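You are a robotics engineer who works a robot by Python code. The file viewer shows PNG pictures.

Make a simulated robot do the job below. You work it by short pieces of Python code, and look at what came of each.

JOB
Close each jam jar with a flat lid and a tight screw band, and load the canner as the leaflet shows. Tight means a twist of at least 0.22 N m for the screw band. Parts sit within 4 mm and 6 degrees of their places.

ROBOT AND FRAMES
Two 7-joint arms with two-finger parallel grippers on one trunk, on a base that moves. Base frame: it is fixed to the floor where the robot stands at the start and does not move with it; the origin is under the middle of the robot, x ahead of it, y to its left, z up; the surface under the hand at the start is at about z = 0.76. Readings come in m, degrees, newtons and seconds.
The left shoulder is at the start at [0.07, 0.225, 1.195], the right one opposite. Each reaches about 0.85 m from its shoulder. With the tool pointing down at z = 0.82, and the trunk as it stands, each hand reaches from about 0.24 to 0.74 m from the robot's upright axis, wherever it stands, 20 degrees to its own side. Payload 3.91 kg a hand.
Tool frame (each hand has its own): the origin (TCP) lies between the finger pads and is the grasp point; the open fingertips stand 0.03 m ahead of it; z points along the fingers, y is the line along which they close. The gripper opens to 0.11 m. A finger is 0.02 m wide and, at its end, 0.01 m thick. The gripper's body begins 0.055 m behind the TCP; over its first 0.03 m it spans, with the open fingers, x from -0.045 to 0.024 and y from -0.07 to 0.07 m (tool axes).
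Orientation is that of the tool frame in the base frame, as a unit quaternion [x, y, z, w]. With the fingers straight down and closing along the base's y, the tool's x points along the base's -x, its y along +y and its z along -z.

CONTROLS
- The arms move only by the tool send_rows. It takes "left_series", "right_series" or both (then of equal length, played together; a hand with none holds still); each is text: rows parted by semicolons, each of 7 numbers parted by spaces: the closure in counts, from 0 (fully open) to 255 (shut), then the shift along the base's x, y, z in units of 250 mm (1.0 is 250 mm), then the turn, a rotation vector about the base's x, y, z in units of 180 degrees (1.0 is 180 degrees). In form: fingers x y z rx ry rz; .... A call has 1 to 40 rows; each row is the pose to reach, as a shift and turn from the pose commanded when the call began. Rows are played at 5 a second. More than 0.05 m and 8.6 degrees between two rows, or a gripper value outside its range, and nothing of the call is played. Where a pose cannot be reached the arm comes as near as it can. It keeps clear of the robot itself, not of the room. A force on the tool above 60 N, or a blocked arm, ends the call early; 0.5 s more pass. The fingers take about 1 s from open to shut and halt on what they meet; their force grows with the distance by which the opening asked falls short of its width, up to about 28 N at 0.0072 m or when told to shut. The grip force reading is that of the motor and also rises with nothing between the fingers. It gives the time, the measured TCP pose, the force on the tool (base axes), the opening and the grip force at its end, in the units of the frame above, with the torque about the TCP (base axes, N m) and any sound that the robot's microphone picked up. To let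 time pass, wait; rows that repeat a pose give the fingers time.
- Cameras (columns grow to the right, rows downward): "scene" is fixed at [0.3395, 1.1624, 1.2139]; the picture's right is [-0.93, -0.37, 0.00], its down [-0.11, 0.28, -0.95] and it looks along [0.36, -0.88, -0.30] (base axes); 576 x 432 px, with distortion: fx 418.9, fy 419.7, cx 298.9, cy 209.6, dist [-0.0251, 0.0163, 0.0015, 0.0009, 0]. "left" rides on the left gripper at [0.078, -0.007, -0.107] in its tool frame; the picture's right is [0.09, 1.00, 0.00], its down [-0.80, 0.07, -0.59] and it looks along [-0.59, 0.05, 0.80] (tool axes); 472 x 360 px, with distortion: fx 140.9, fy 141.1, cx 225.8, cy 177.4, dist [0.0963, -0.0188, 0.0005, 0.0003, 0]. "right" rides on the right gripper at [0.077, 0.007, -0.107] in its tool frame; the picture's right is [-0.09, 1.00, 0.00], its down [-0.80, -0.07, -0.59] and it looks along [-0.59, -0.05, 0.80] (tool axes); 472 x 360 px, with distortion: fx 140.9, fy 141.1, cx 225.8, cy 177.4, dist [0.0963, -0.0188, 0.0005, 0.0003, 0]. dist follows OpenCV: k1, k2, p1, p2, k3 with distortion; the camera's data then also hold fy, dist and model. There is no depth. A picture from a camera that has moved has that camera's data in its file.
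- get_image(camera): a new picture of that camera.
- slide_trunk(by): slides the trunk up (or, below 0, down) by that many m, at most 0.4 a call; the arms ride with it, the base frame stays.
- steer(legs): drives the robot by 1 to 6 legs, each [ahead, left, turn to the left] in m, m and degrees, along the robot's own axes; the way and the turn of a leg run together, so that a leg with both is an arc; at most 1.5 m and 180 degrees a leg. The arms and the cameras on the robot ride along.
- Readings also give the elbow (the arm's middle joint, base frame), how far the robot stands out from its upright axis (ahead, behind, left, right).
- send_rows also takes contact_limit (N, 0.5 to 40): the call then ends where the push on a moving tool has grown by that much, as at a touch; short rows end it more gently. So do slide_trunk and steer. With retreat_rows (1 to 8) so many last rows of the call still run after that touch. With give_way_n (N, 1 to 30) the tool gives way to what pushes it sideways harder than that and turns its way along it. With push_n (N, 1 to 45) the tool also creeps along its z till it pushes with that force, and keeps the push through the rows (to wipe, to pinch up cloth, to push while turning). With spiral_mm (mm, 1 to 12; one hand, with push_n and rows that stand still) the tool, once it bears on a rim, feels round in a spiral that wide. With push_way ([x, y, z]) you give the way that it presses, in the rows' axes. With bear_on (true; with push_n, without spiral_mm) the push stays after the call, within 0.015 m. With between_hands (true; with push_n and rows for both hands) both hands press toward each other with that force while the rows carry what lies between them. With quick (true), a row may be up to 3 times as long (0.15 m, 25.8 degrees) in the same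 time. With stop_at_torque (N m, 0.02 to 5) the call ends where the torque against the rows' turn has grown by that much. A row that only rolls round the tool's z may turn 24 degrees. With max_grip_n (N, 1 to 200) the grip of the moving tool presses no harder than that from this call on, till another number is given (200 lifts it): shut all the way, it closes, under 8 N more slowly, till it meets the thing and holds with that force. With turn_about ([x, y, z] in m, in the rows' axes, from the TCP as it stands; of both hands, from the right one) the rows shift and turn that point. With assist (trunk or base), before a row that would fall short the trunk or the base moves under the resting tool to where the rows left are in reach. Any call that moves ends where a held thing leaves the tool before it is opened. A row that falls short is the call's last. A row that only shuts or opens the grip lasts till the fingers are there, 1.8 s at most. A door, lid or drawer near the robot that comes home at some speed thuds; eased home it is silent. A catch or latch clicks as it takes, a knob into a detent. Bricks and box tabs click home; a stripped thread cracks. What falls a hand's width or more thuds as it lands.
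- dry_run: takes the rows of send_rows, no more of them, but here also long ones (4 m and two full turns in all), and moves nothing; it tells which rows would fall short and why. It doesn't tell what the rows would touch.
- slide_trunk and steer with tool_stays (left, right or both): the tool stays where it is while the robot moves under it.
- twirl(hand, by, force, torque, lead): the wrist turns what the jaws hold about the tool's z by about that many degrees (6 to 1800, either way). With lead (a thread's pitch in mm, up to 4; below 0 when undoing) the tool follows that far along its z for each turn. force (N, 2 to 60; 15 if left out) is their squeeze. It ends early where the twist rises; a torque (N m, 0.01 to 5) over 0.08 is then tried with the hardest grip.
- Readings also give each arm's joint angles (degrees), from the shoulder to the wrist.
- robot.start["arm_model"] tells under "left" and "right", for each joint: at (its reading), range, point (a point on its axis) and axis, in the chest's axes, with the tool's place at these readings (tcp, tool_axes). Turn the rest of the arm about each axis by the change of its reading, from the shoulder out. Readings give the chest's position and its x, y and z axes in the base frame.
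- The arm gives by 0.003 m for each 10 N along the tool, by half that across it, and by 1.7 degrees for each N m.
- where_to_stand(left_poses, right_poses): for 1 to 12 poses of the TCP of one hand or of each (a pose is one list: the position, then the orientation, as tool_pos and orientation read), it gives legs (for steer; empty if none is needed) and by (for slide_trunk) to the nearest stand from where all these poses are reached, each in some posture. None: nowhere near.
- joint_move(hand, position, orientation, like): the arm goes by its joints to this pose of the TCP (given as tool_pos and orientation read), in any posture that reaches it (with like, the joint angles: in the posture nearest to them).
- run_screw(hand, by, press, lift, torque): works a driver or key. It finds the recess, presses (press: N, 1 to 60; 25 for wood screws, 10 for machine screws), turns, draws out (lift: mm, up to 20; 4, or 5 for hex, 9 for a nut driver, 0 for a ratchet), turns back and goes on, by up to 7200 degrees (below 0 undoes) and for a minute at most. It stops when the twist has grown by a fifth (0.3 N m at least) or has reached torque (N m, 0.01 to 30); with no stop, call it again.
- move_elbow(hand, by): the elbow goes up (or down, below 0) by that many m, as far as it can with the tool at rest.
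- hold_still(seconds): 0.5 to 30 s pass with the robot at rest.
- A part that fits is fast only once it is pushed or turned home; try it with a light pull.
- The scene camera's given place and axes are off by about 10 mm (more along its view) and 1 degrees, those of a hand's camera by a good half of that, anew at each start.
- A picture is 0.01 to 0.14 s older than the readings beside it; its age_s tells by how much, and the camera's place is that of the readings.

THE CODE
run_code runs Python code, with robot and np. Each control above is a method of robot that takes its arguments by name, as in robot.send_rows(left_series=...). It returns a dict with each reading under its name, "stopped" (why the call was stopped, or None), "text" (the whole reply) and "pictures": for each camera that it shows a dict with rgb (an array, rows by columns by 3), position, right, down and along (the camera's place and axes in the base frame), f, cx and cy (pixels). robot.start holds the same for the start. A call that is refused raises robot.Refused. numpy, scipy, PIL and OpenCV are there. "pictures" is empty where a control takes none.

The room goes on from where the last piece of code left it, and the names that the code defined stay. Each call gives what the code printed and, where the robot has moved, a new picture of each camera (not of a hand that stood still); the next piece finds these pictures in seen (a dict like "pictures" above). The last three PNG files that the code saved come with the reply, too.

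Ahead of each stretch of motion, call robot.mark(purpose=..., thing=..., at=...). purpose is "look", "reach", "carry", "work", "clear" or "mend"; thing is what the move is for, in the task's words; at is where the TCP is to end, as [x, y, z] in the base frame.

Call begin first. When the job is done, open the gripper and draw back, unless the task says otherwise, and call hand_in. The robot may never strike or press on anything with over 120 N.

Request:
begin()

```text
The code runs in /workdir/runs/start0.
time: 0.0
left_tool_pos: [0.544, 0.2255, 1.1157]
left_orientation: [-0.001, 1.0, 0.0, 0.001]
left_wrist_force: [1.0, 0.1, 0.5]
left_ft_torque: [-0.01, -0.01, 0.01]
left_width: 0.11
left_gripper_force: 0.0
left_joint angles: [135.5, 28.8, -127.0, 83.5, -84.1, 38.9, 133.7]
left_elbow: [0.2676, 0.356, 1.3805]
right_tool_pos: [0.4065, -0.1761, 1.0772]
right_orientation: [0.0, 1.0, -0.001, 0.0]
right_wrist_force: [0.5, 0.2, 0.6]
right_ft_torque: [-0.03, 0.0, -0.01]
right_width: 0.11
right_gripper_force: 0.0
right_joint angles: [134.6, 45.6, -112.1, 120.7, -84.0, 31.0, 160.9]
right_elbow: [0.2339, -0.4288, 1.3425]
trunk travel left (down, up): [-0.69, 0.25]
robot x, y, heading: [0.0026, 0.0002, -0.1]
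stands out: [0.595, 0.265, 0.445, 0.492]
chest position: [0.0108, 0.0077, 1.1958]
chest axes: [[1.0, -0.0001, -0.0097], [0.0, 1.0, -0.0055], [0.0097, 0.0055, 0.9999]]
at 0 s; pictures: scene, right, left
```

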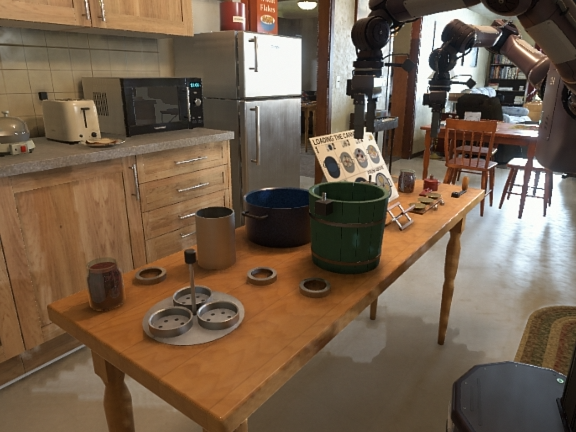

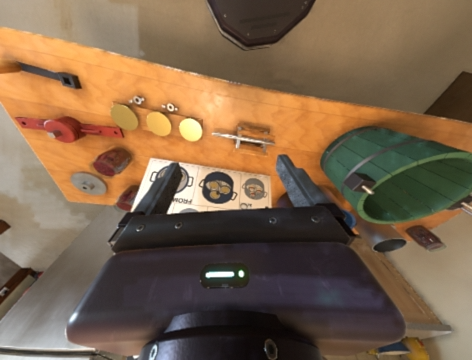

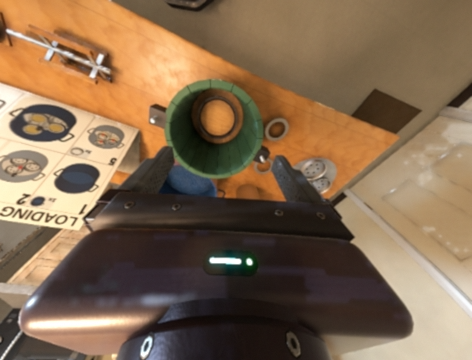

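```python
from PIL import Image
import cv2, os
print(robot.start.keys())
print(robot.start['text'])
P=robot.start['pictures']
for k,v in P.items():
    print(k,{a:(b if a!='rgb' else b.shape) for a,b in v.items()})
def save(im,name,crop=None,s=3):
    if isinstance(im,dict): im=im['rgb']
    if crop: im=im[crop[1]:crop[3],crop[0]:crop[2]]
    im=cv2.resize(im,None,fx=s,fy=s,interpolation=cv2.INTER_CUBIC)
    Image.fromarray(im).save(name)
save(P['scene'],'s.png',(30,110,500,370),4)
save(P['left'],'l.png',None,3)
save(P['right'],'r.png',None,3)
print(robot.start['arm_model'])
print([m for m in dir(robot) if not m.startswith('_')])
```

```text
dict_keys(['stopped', 'text', 'time', 'left_tool_pos', 'left_orientation', 'left_wrist_force', 'left_ft_torque', 'left_width', 'left_gripper_force', 'left_joint angles', 'left_elbow', 'right_tool_pos', 'right_orientation', 'right_wrist_force', 'right_ft_torque', 'right_width', 'right_gripper_force', 'right_joint angles', 'right_elbow', 'trunk travel left (down, up)', 'robot x, y, heading', 'stands out', 'chest position', 'chest axes', 'pictures', 'arm_model'])
time: 0.0
left_tool_pos: [0.544, 0.2255, 1.1157]
left_orientation: [-0.001, 1.0, 0.0, 0.001]
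left_wrist_force: [1.0, 0.1, 0.5]
left_ft_torque: [-0.01, -0.01, 0.01]
left_width: 0.11
left_gripper_force: 0.0
left_joint angles: [135.5, 28.8, -127.0, 83.5, -84.1, 38.9, 133.7]
left_elbow: [0.2676, 0.356, 1.3805]
right_tool_pos: [0.4065, -0.1761, 1.0772]
right_orientation: [0.0, 1.0, -0.001, 0.0]
right_wrist_force: [0.5, 0.2, 0.6]
right_ft_torque: [-0.03, 0.0, -0.01]
right_width: 0.11
right_gripper_force: 0.0
right_joint angles: [134.6, 45.6, -112.1, 120.7, -84.0, 31.0, 160.9]
right_elbow: [0.2339, -0.4288, 1.3425]
trunk travel left (down, up): [-0.69, 0.25]
robot x, y, heading: [0.0026, 0.0002, -0.1]
stands out: [0.595, 0.265, 0.445, 0.492]
chest position: [0.0108, 0.0077, 1.1958]
chest axes: [[1.0, -0.0001, -0.0097], [0.0, 1.0, -0.0055], [0.0097, 0.0055, 0.9999]]
scene {'position': array([0.3395, 1.1624, 1.2139]), 'right': array([-0.9272, -0.3747,  0.    ]), 'down': array([-0.1118,  0.2766, -0.9545]), 'along': array([ 0.3576, -0.8849, -0.2983]), 'f': 418.9, 'cx': 298.9, 'cy': 209.6, 'fy': 419.7, 'dist': array([-0.0251,  0.0163,  0.0015,  0.0009,  0.    ]), 'model': 'radial', 'age_s': 0.033, 'rgb': (432, 576, 3)}
right {'position': array([ 0.3303, -0.1667,  1.1841]), 'right': array([ 0.0887,  0.9961, -0.001 ]), 'down': array([ 0.8013, -0.0707,  0.5941]), 'along': array([ 0.5917, -0.0535, -0.8044]), 'f': 140.9, 'cx': 225.8, 'cy': 177.4, 'fy': 141.1, 'dist': array([ 0.0963, -0.0188,  0.0005,  0.0003,  0.    ]), 'model': 'radial', 'age_s': 0.033, 'rgb': (360, 472, 3)}
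left {'position': array([0.4664, 0.2208, 1.2232]), 'right': array([-8.650e-02,  9.963e-01, -2.000e-04]), 'down': array([0.8   , 0.0695, 0.596 ]), 'along': array([ 0.5939,  0.0514, -0.8029]), 'f': 140.9, 'cx': 225.8, 'cy': 177.4, 'fy': 141.1, 'dist': array([ 0.0963, -0.0188,  0.0005,  0.0003,  0.    ]), 'model': 'radial', 'age_s': 0.015, 'rgb': (360, 472, 3)}
{'left': {'at': [135.55, 28.84, -127.04, 83.51, -84.06, 38.94, 133.7], 'range': [[-66.0, 170.0], [-23.0, 147.0], [-147.0, 147.0], [2.0, 144.0], [-84.0, 84.0], [-115.0, 115.0], [-172.0, 172.0]], 'point': [[0.0584, 0.1484, 0.0009], [0.0584, 0.2184, 0.0013], [0.1131, 0.2615, 0.0583], [0.2547, 0.3481, 0.1885], [0.4832, 0.1769, 0.1811], [0.5171, 0.2116, 0.1238], [0.5182, 0.2122, 0.0688]], 'axis': [[0.0001, -1.0, -0.0055], [-0.7206, -0.0039, 0.6934], [-0.6074, -0.4789, -0.6338], [0.3736, 0.5319, -0.7599], [-0.5242, -0.5548, -0.6461], [-0.7225, 0.6914, -0.0075], [-0.0211, -0.0113, 0.9997]], 'slides': [False, False, False, False, False, False, False], 'tcp': [0.5211, 0.2138, -0.0661], 'tool_axes': [[-0.9998, 0.0007, -0.0211], [0.0004, 0.9999, 0.0113], [0.0211, 0.0113, -0.9997]]}, 'right': {'at': [134.55, 45.58, -112.11, 120.73, -84.01, 31.04, 160.89], 'range': [[-66.0, 170.0], [-23.0, 147.0], [-147.0, 147.0], [2.0, 144.0], [-84.0, 84.0], [-115.0, 115.0], [-172.0, 172.0]], 'point': [[0.0585, -0.1616, -0.0008], [0.0585, -0.2316, -0.0012], [0.1029, -0.2961, 0.0431], [0.2214, -0.4337, 0.1505], [0.3451, -0.1764, 0.14], [0.3829, -0.1885, 0.0764], [0.3839, -0.188, 0.0214]], 'axis': [[0.0001, -1.0, -0.0055], [0.7084, 0.0039, -0.7058], [0.494, -0.7169, 0.4919], [-0.4666, 0.2588, 0.8458], [0.7996, -0.2854, 0.5284], [0.3274, 0.9448, 0.0149], [0.019, 0.0091, -0.9998]], 'slides': [False, False, False, False, False, False, False], 'tcp':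 [0.3865, -0.1867, -0.1136], 'tool_axes': [[-0.9998, 0.0003, -0.019], [0.0001, 1.0, 0.0091], [0.019, 0.0091, -0.9998]]}}
['Refused', 'start']
at 0 s; pictures: s.png, l.png, r.png
```

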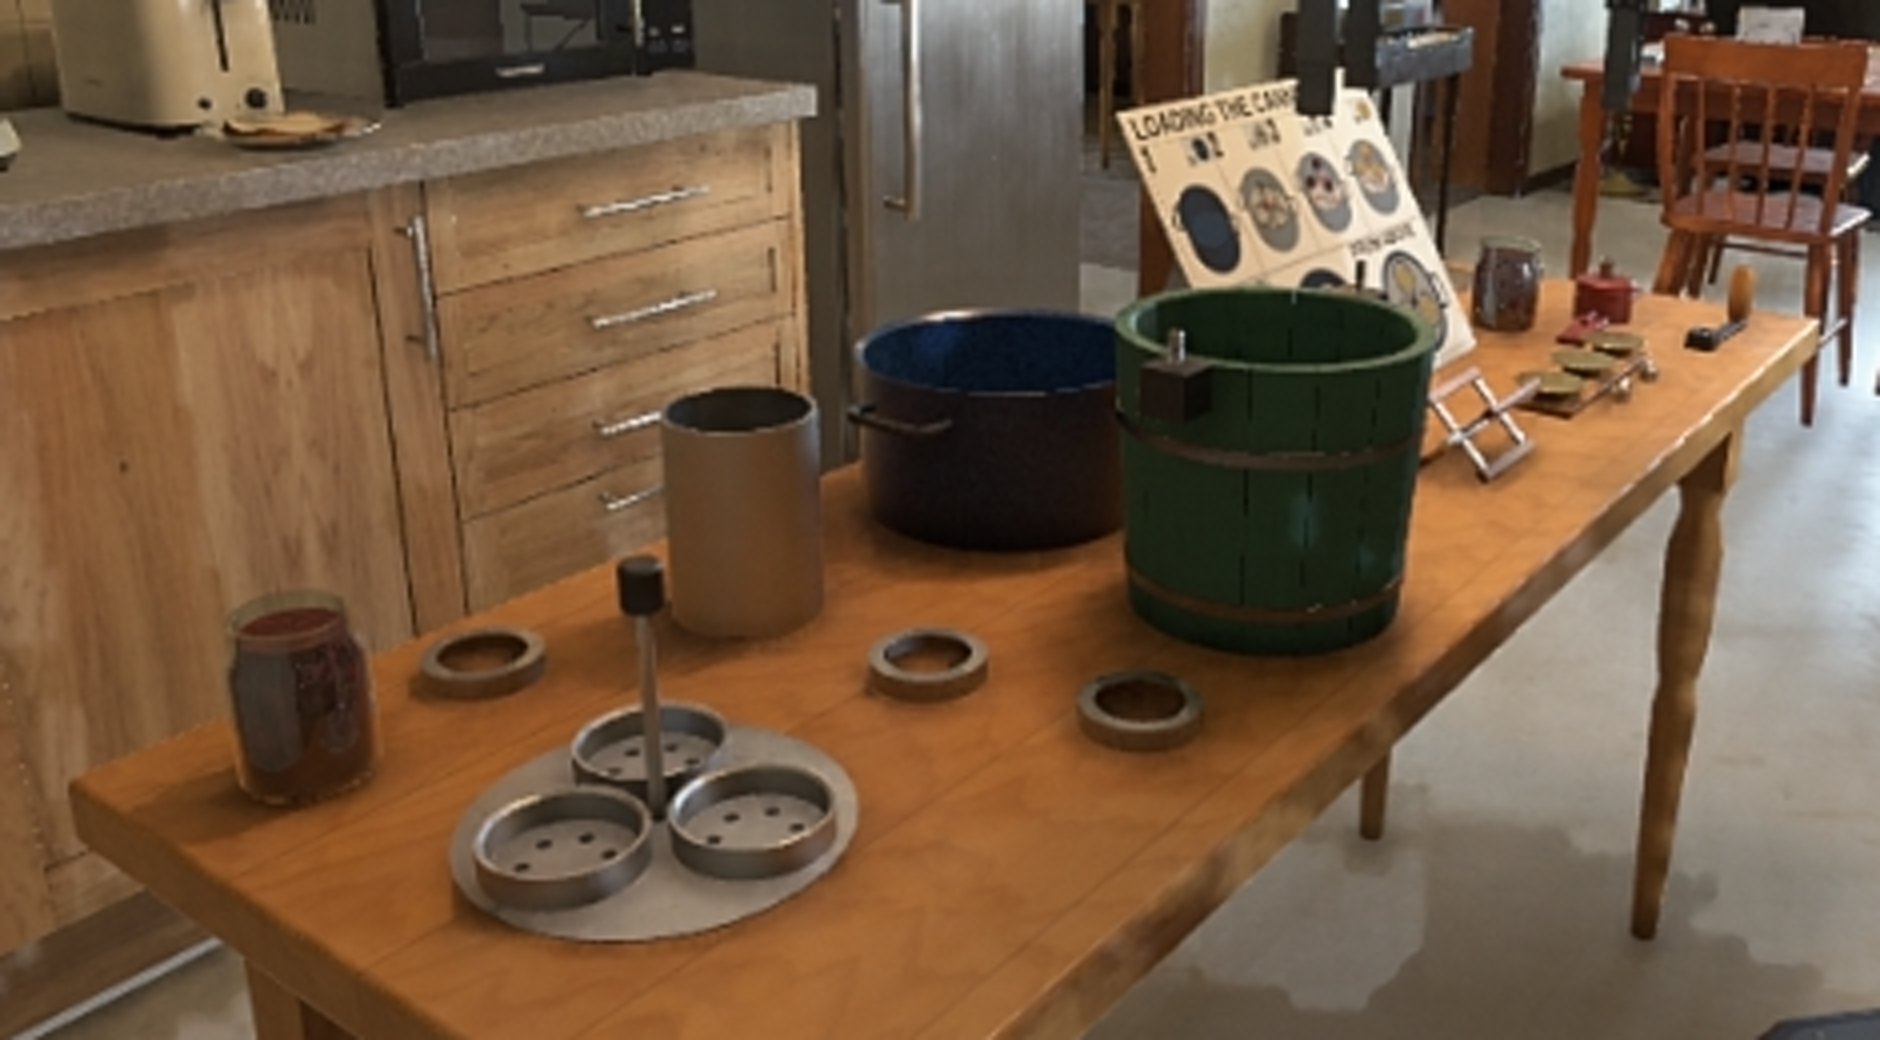

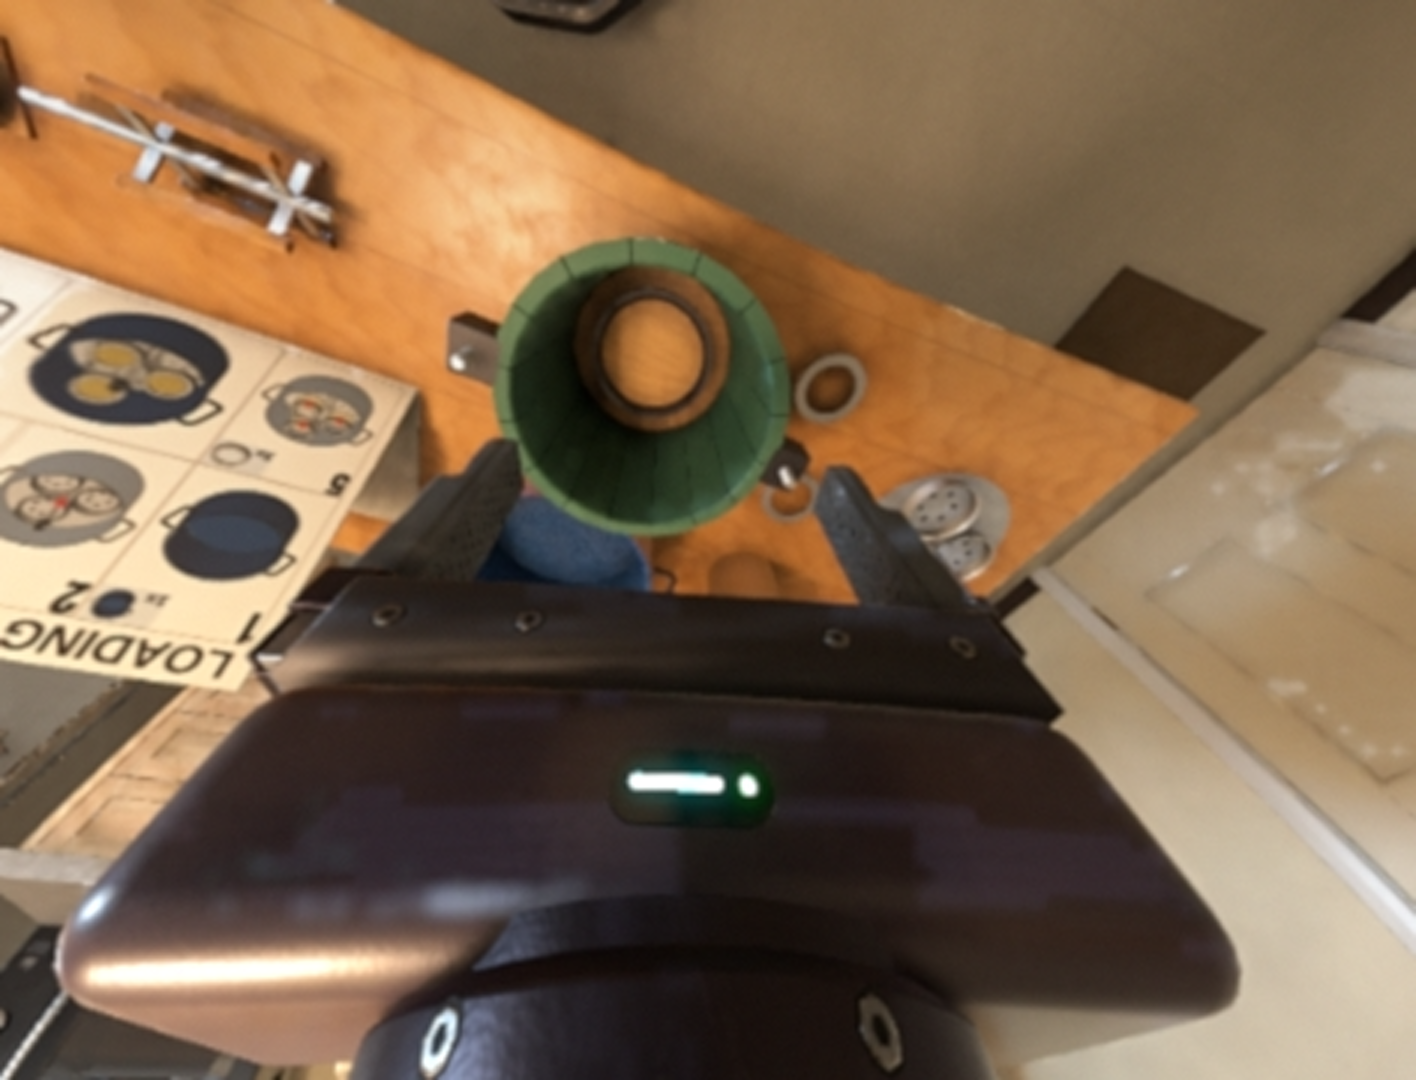

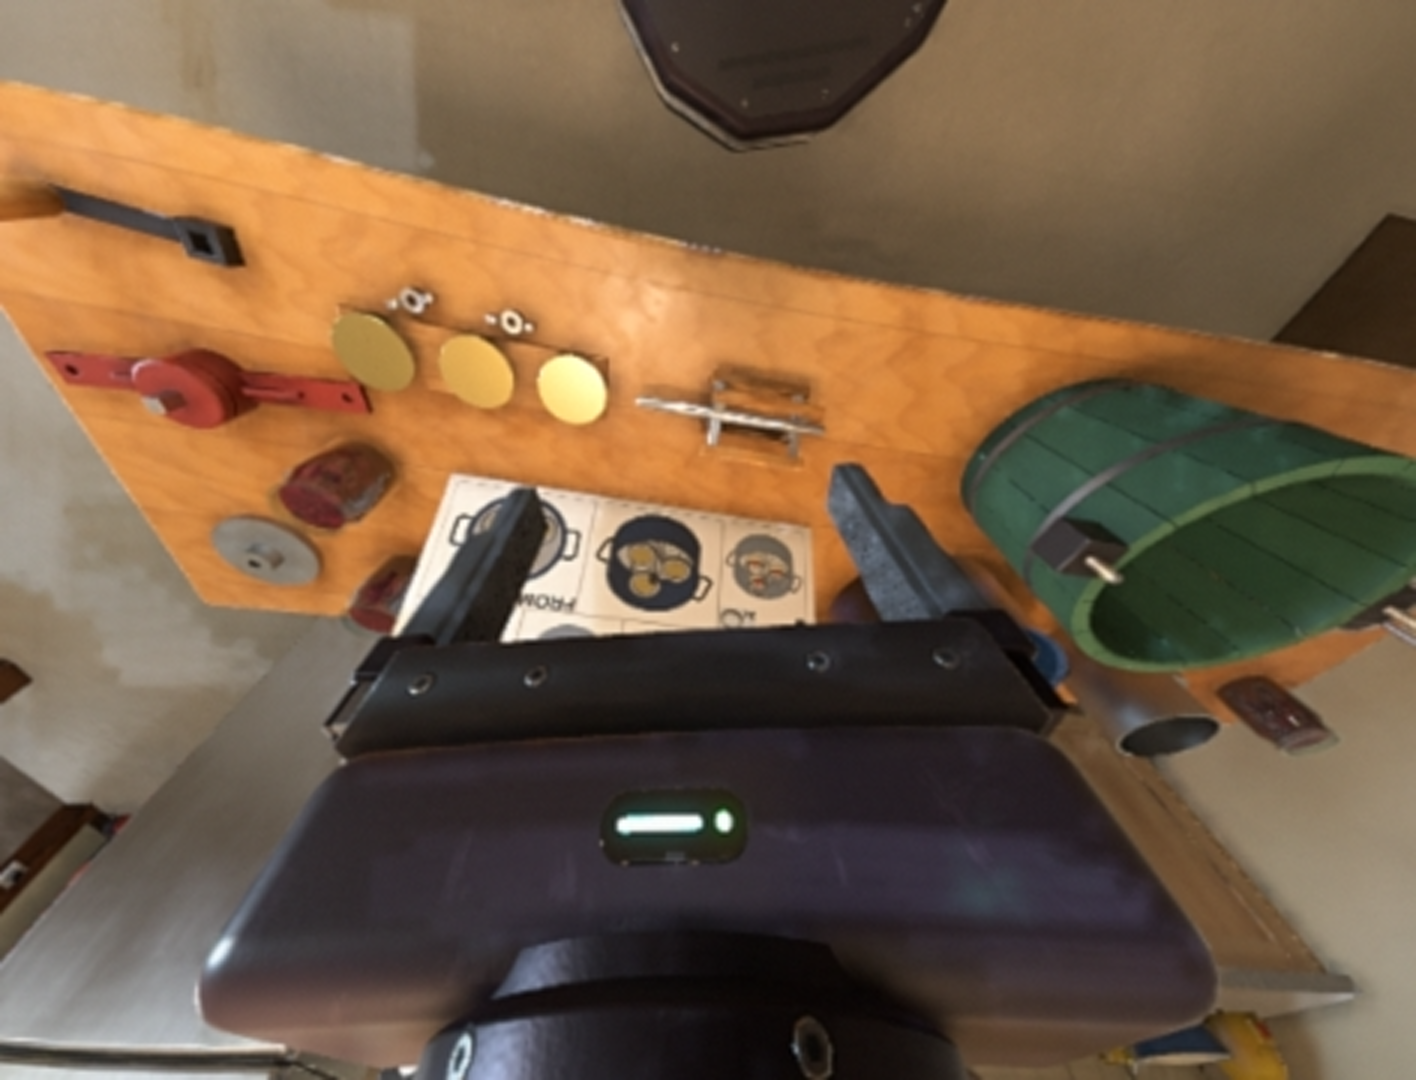

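```python
from scipy.spatial.transform import Rotation as Rot
def KK(c): return np.array([[c['f'],0,c['cx']],[0,c.get('fy',c['f']),c['cy']],[0,0,1.]])
def RR(c): return np.array([c['right'],c['down'],c['along']])
def proj(c,X):
    X=np.atleast_2d(np.array(X,float)); Y=(X-c['position'])@RR(c).T
    x=Y[:,0]/Y[:,2]; y=Y[:,1]/Y[:,2]; k1,k2,p1,p2,k3=c['dist']
    r2=x*x+y*y; d=1+k1*r2+k2*r2**2+k3*r2**3
    xd=x*d+2*p1*x*y+p2*(r2+2*x*x); yd=y*d+p1*(r2+2*y*y)+2*p2*x*y
    uv=np.stack([c['f']*xd+c['cx'],c.get('fy',c['f'])*yd+c['cy']],1)
    uv[(Y[:,2]<=0.005)|(r2>5.0)]=-1e4
    return uv
def ray(c,uv):
    uv=np.atleast_2d(np.array(uv,float))
    p=cv2.undistortPointsIter(uv[:,None,:],KK(c),np.array(c['dist']),None,None,(3,100,1e-9))[:,0,:]
    d=np.c_[p,np.ones(len(p))]@RR(c)
    return d/np.linalg.norm(d,axis=1)[:,None]
def onz(c,uv,z):
    d=ray(c,uv); t=(z-c['position'][2])/d[:,2]
    return c['position']+d*t[:,None]
def tri(obs):
    A=np.zeros((3,3));b=np.zeros(3)
    for c,uv in obs:
        d=ray(c,uv)[0];M=np.eye(3)-np.outer(d,d);A+=M;b+=M@c['position']
    X=np.linalg.solve(A,b)
    return X,[np.round(proj(c,X)[0]-np.array(uv),1) for c,uv in obs]
def plane_img(c,O,U,V,w,h):
    # O + i*U + j*V
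    ii,jj=np.meshgrid(np.arange(w),np.arange(h))
    X=np.array(O)+ii.reshape(-1,1)*np.array(U)+jj.reshape(-1,1)*np.array(V)
    uv=proj(c,X).astype(np.float32).reshape(h,w,2)
    return cv2.remap(c['rgb'],uv[...,0],uv[...,1],cv2.INTER_CUBIC)
def top(c,z,x0,x1,y0,y1,res=0.001,grid=0.1):
    # x up, y to left
    w=int(round((y1-y0)/res));h=int(round((x1-x0)/res))
    im=plane_img(c,[x1,y1,z],[0,-res,0],[-res,0,0],w,h).copy()
    if grid:
        for x in np.arange(np.ceil(x0/grid)*grid,x1,grid):
            j=int(round((x1-x)/res)); ov=im.copy(); cv2.line(ov,(0,j),(w,j),(0,255,255),1); im=cv2.addWeighted(ov,.35,im,.65,0); cv2.putText(im,'%.2f'%x,(2,j-2),0,0.45,(255,255,255),1)
        for y in np.arange(np.ceil(y0/grid)*grid,y1,grid):
            i=int(round((y1-y)/res)); ov=im.copy(); cv2.line(ov,(i,0),(i,h),(0,255,255),1); im=cv2.addWeighted(ov,.35,im,.65,0); cv2.putText(im,'%.2f'%y,(i+2,12),0,0.45,(255,255,255),1)
    return im
P0=P
Image.fromarray(top(P['scene'],0.76,0.1,1.2,-0.9,0.9)).save('a.png')
Image.fromarray(top(P['right'],0.76,0.1,1.2,-0.9,0.9)).save('b.png')
Image.fromarray(top(P['left'],0.76,0.1,1.2,-0.9,0.9)).save('c.png')
```

```text
at 0 s; pictures: a.png, b.png, c.png
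```

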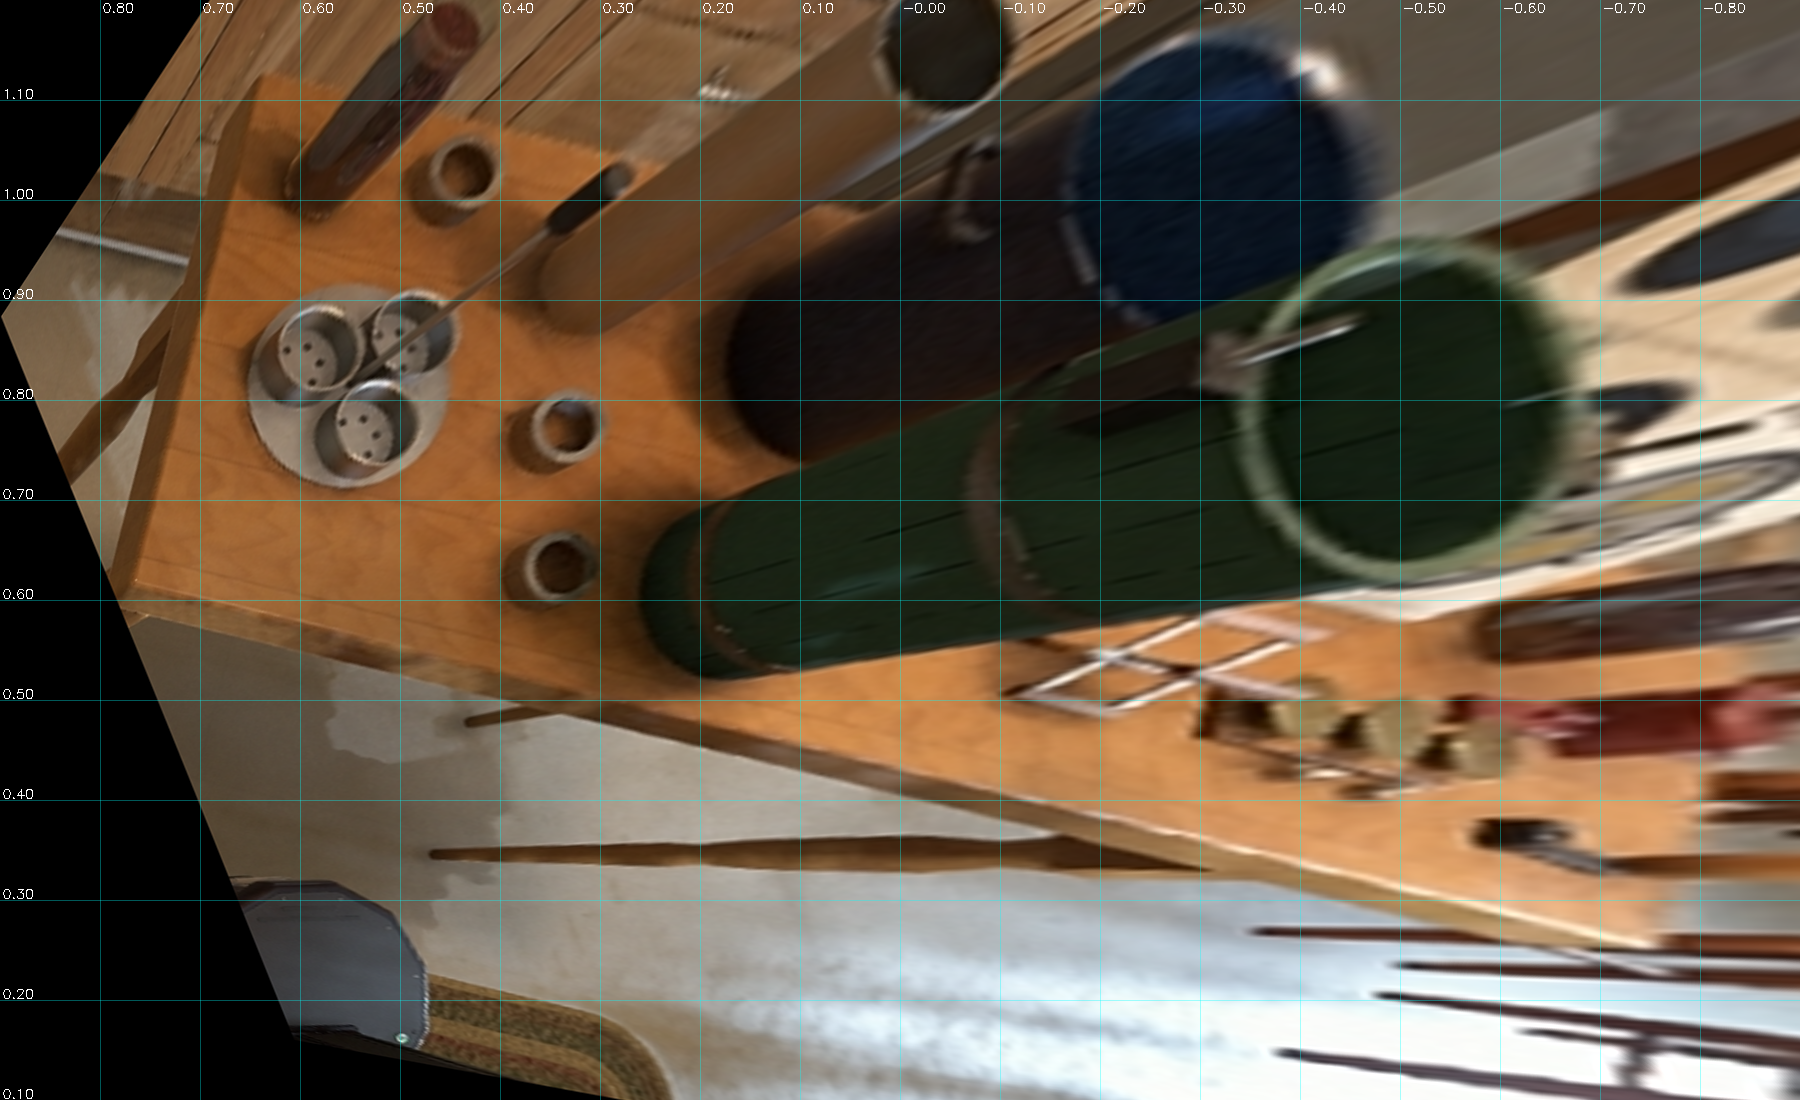

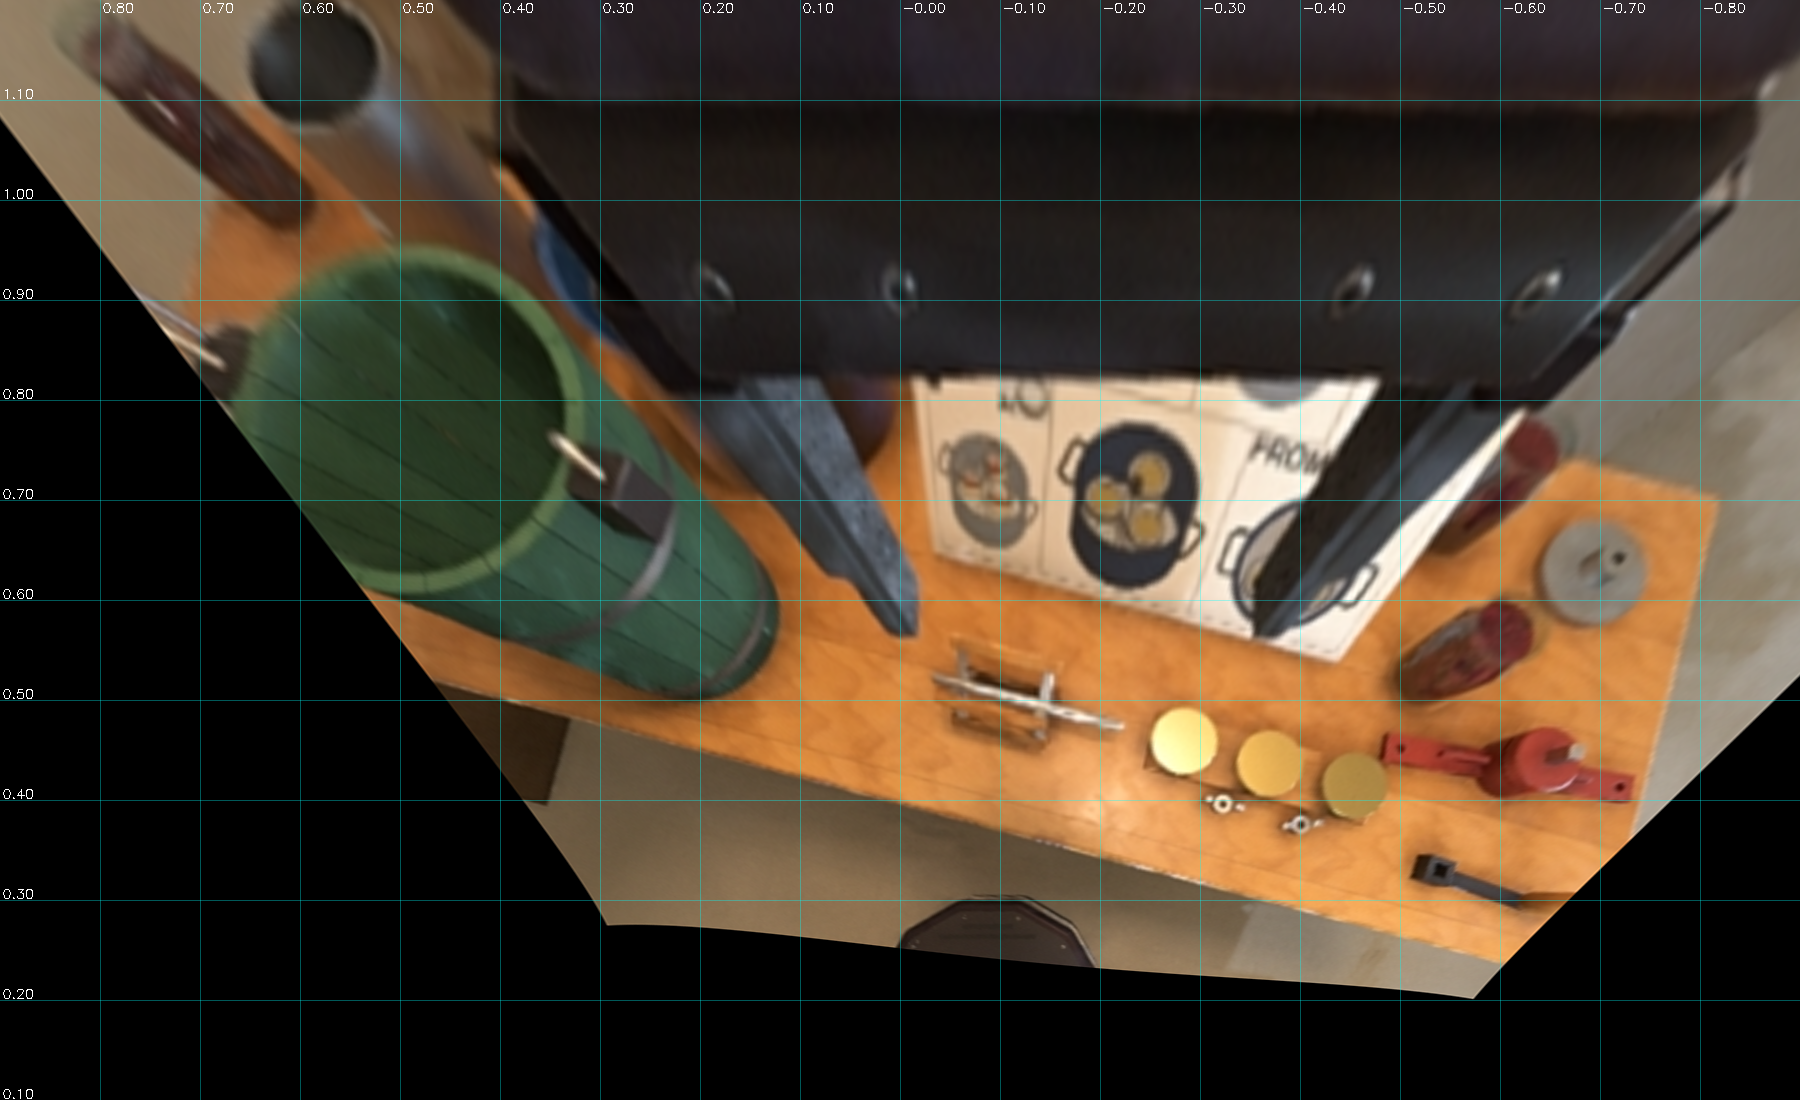

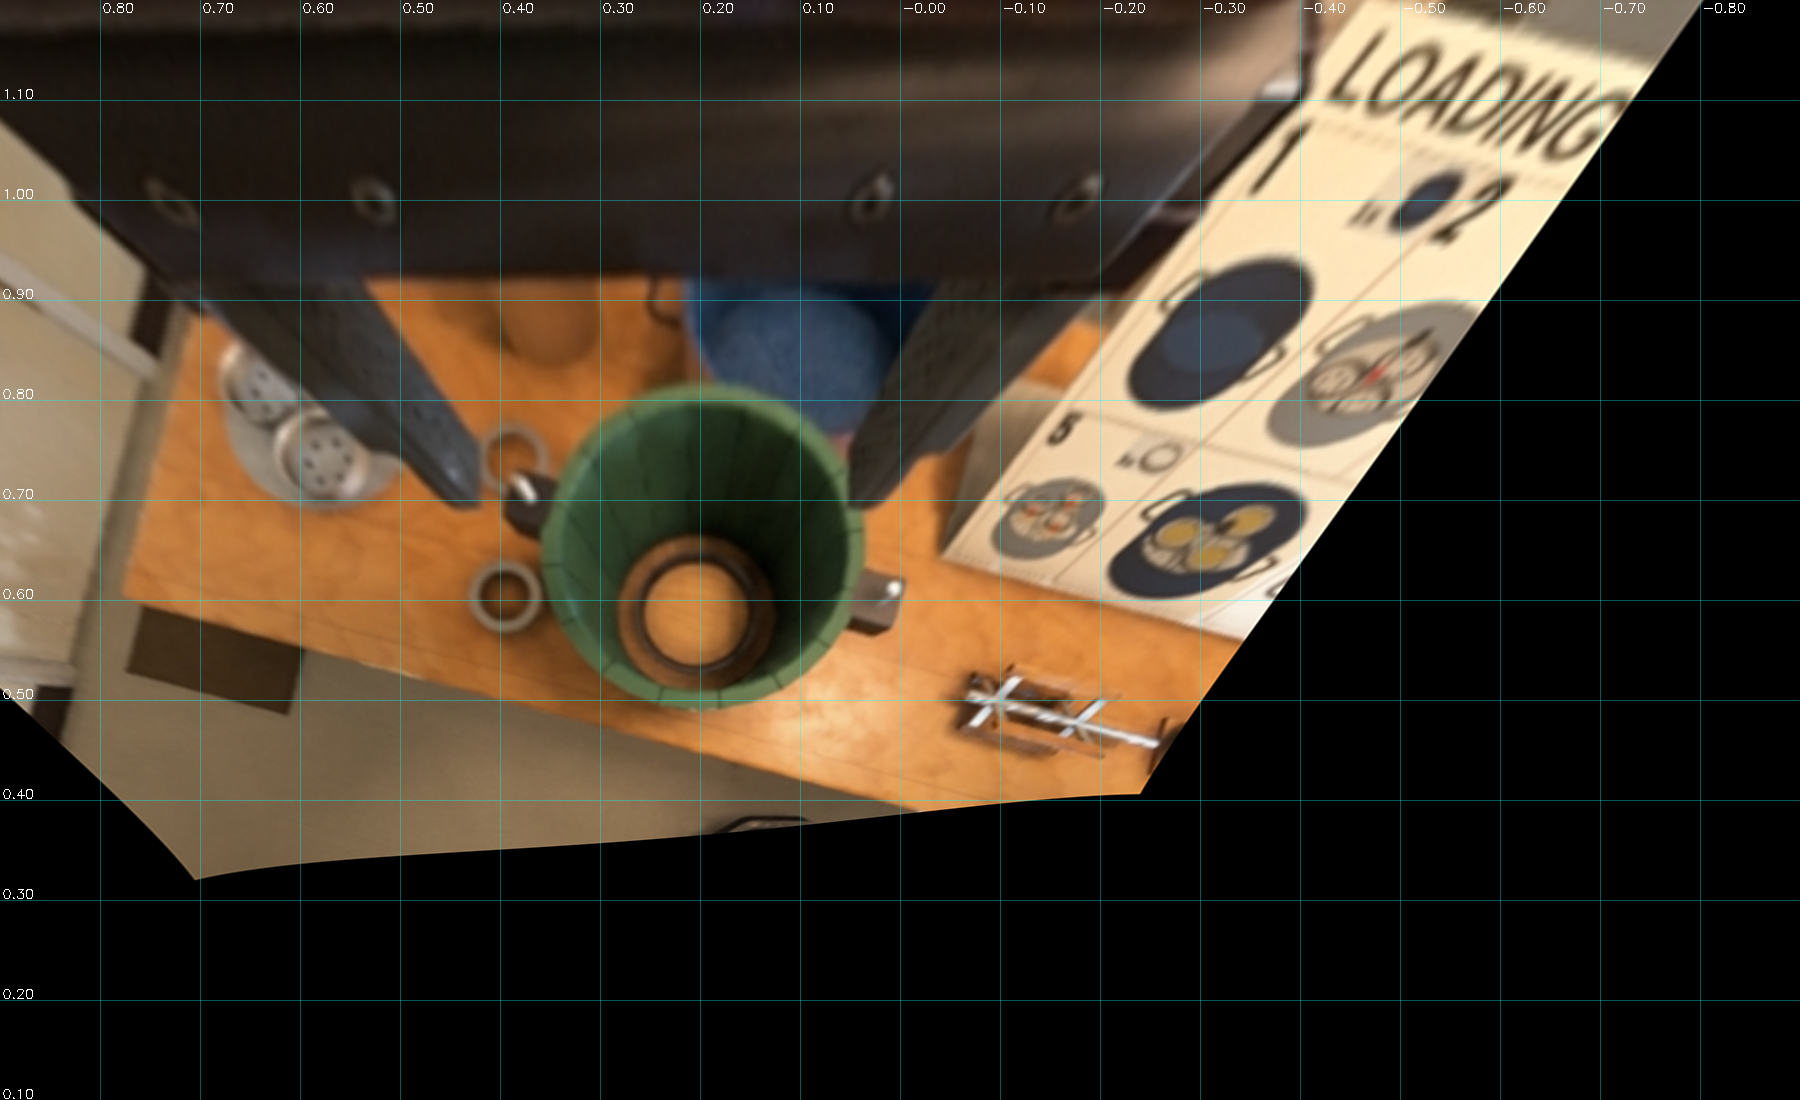

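```python
X,e=tri([(P['scene'],(30+1115/4-.4,110+112/4-.4)),(P['left'],(240/3-.33,690/3-.33))]);print(X,e)
BL=np.array([0.645,-0.038,0.76]);BR=np.array([0.538,-0.44,0.76])
U=(BR-BL);W=np.linalg.norm(U);U/=W
V=X-BL;V-=U*(V@U);H=np.linalg.norm(V);V/=H;print(W,H,V)
def avg(cam,n=8):
    ims=[robot.get_image(camera=cam)['pictures'][cam] for i in range(n)]
    c=dict(ims[-1]); c['rgb']=np.mean([i['rgb'] for i in ims],0).round().astype(np.uint8); return c
PA={k:avg(k,6) for k in ['scene','left','right']}
r=0.0004
for k,n in zip(['scene','left','right'],'abc'):
    Image.fromarray(plane_img(PA[k],BL+V*(H+.02)-U*.03,U*r,-V*r,int((W+.1)/r),int((H+.04)/r))).save(n+'.png')
```

```text
[ 0.80214307 -0.08213104  1.02656972] [array([2.4, 3.2]), array([-1.4,  6. ])]
0.41599639421514223 0.31256351771041935 [ 0.50458817 -0.13430581  0.85284977]
at 0 s; pictures: a.png, b.png, c.png
```

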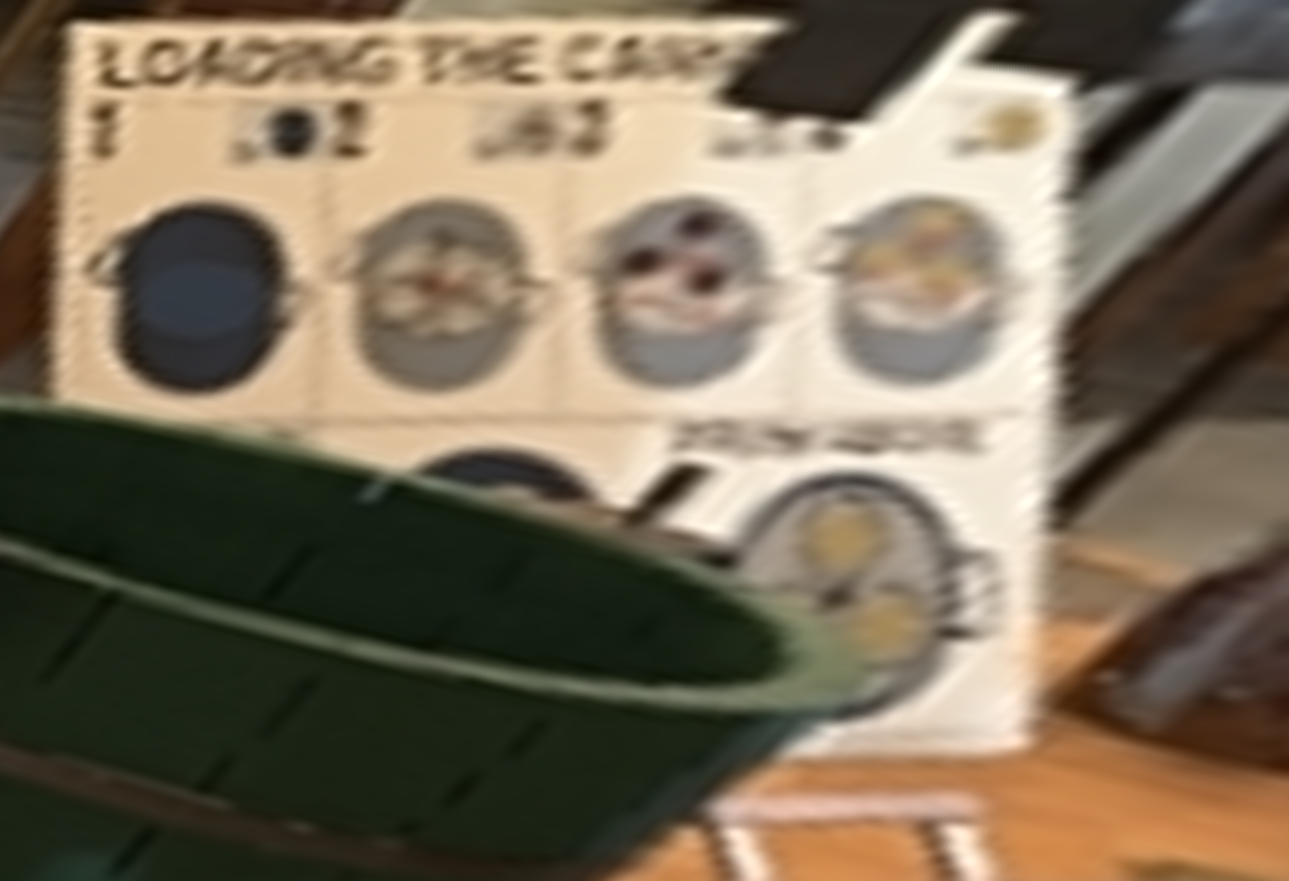

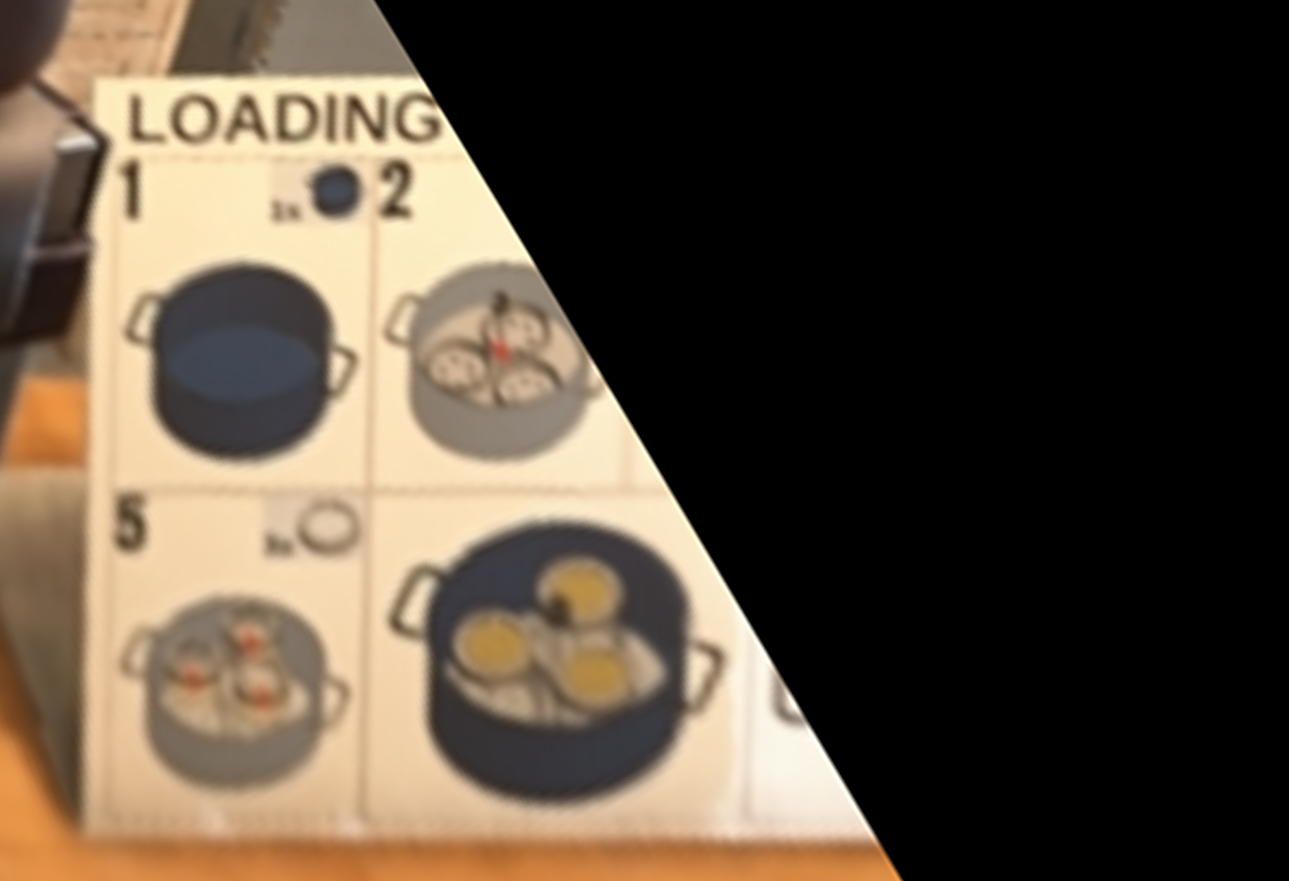

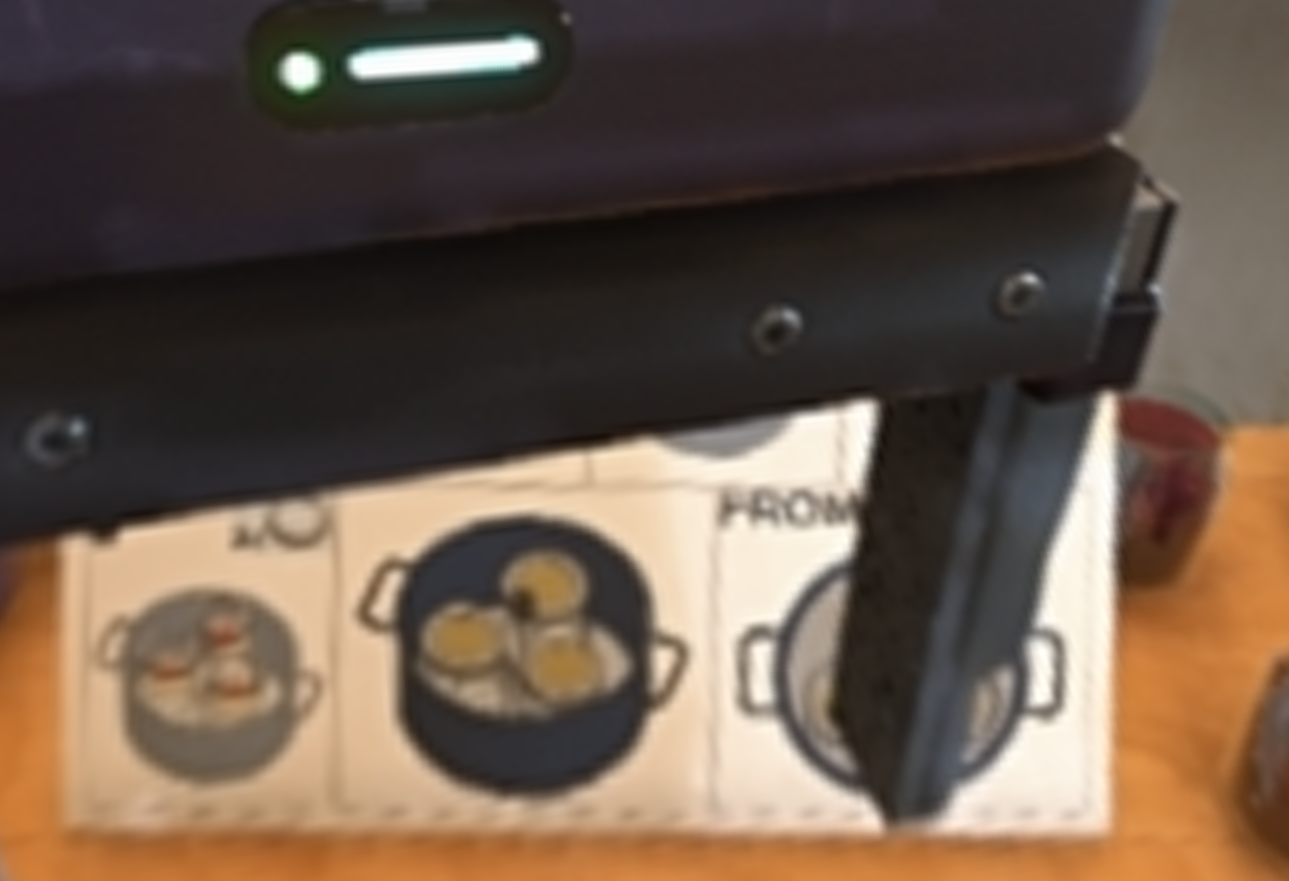

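```python
save(PA['scene'],'a.png',(330,0,576,432),3)
save(PA['scene'],'b.png',(70,200,340,360),6)
for z in [0,0.2,0.3,0.4]:
    print(z,onz(PA['right'],[(248,50),(215,20),(308,17)],z).round(3).tolist(),onz(PA['scene'],[(455,385),(475,364),(520,362),(453,415)],z).round(3).tolist())
def Rdown(yaw): # yaw=0: tool x along -base x
    return Rot.from_euler('z',yaw,degrees=True)*Rot.from_quat([0,1,0,0])
def pose(p,yaw): return list(map(float,p))+Rdown(yaw).as_quat().tolist()
r=robot.where_to_stand(left_poses=[pose([.8,.57,.92],0),pose([1.0,.6,.87],0),pose([.83,.09,.9],-20),pose([.83,.09,1.1],-20)]);print(r['text'])
r=robot.where_to_stand(right_poses=[pose([.68,-.55,.87],-20),pose([.43,-.36,.8],-20),pose([.83,.09,.9],0),pose([.83,.09,1.1],0)]);print(r['text'])
r=robot.where_to_stand(left_poses=[pose([.8,.57,.92],0),pose([1.0,.6,.87],0),pose([.83,.09,.9],-20),pose([.83,.09,1.1],-20)],right_poses=[pose([.68,-.55,.87],-20),pose([.43,-.36,.8],-20),pose([.83,.09,.9],0),pose([.83,.09,1.1],0)]);print(r['text'])
```

```text
0 [[0.26, -0.027, 0.0], [0.128, -0.21, 0.0], [0.17, 0.291, 0.0]] [[0.277, -0.417, 0.0], [0.2, -0.593, 0.0], [0.011, -0.684, 0.0], [0.277, -0.242, 0.0]]
0.2 [[0.272, -0.051, 0.2], [0.162, -0.202, 0.2], [0.197, 0.214, 0.2]] [[0.287, -0.157, 0.2], [0.223, -0.304, 0.2], [0.065, -0.38, 0.2], [0.287, -0.01, 0.2]]
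0.3 [[0.278, -0.062, 0.3], [0.179, -0.199, 0.3], [0.21, 0.175, 0.3]] [[0.292, -0.027, 0.3], [0.234, -0.159, 0.3], [0.092, -0.227, 0.3], [0.292, 0.105, 0.3]]
0.4 [[0.284, -0.074, 0.4], [0.196, -0.195, 0.4], [0.224, 0.137, 0.4]] [[0.298, 0.103, 0.4], [0.246, -0.015, 0.4], [0.119, -0.075, 0.4], [0.297, 0.221, 0.4]]
legs: [[0.45, 0.225, 0.0], [0.0, 0.0, -15.0]]
by: 0.0
legs: [[0.3, 0.075, 0.0]]
by: 0.0
legs: [[0.45, 0.075, 0.0], [0.0, 0.0, -15.0]]
by: 0.0
at 0 s; pictures: scene, a.png, b.png
```

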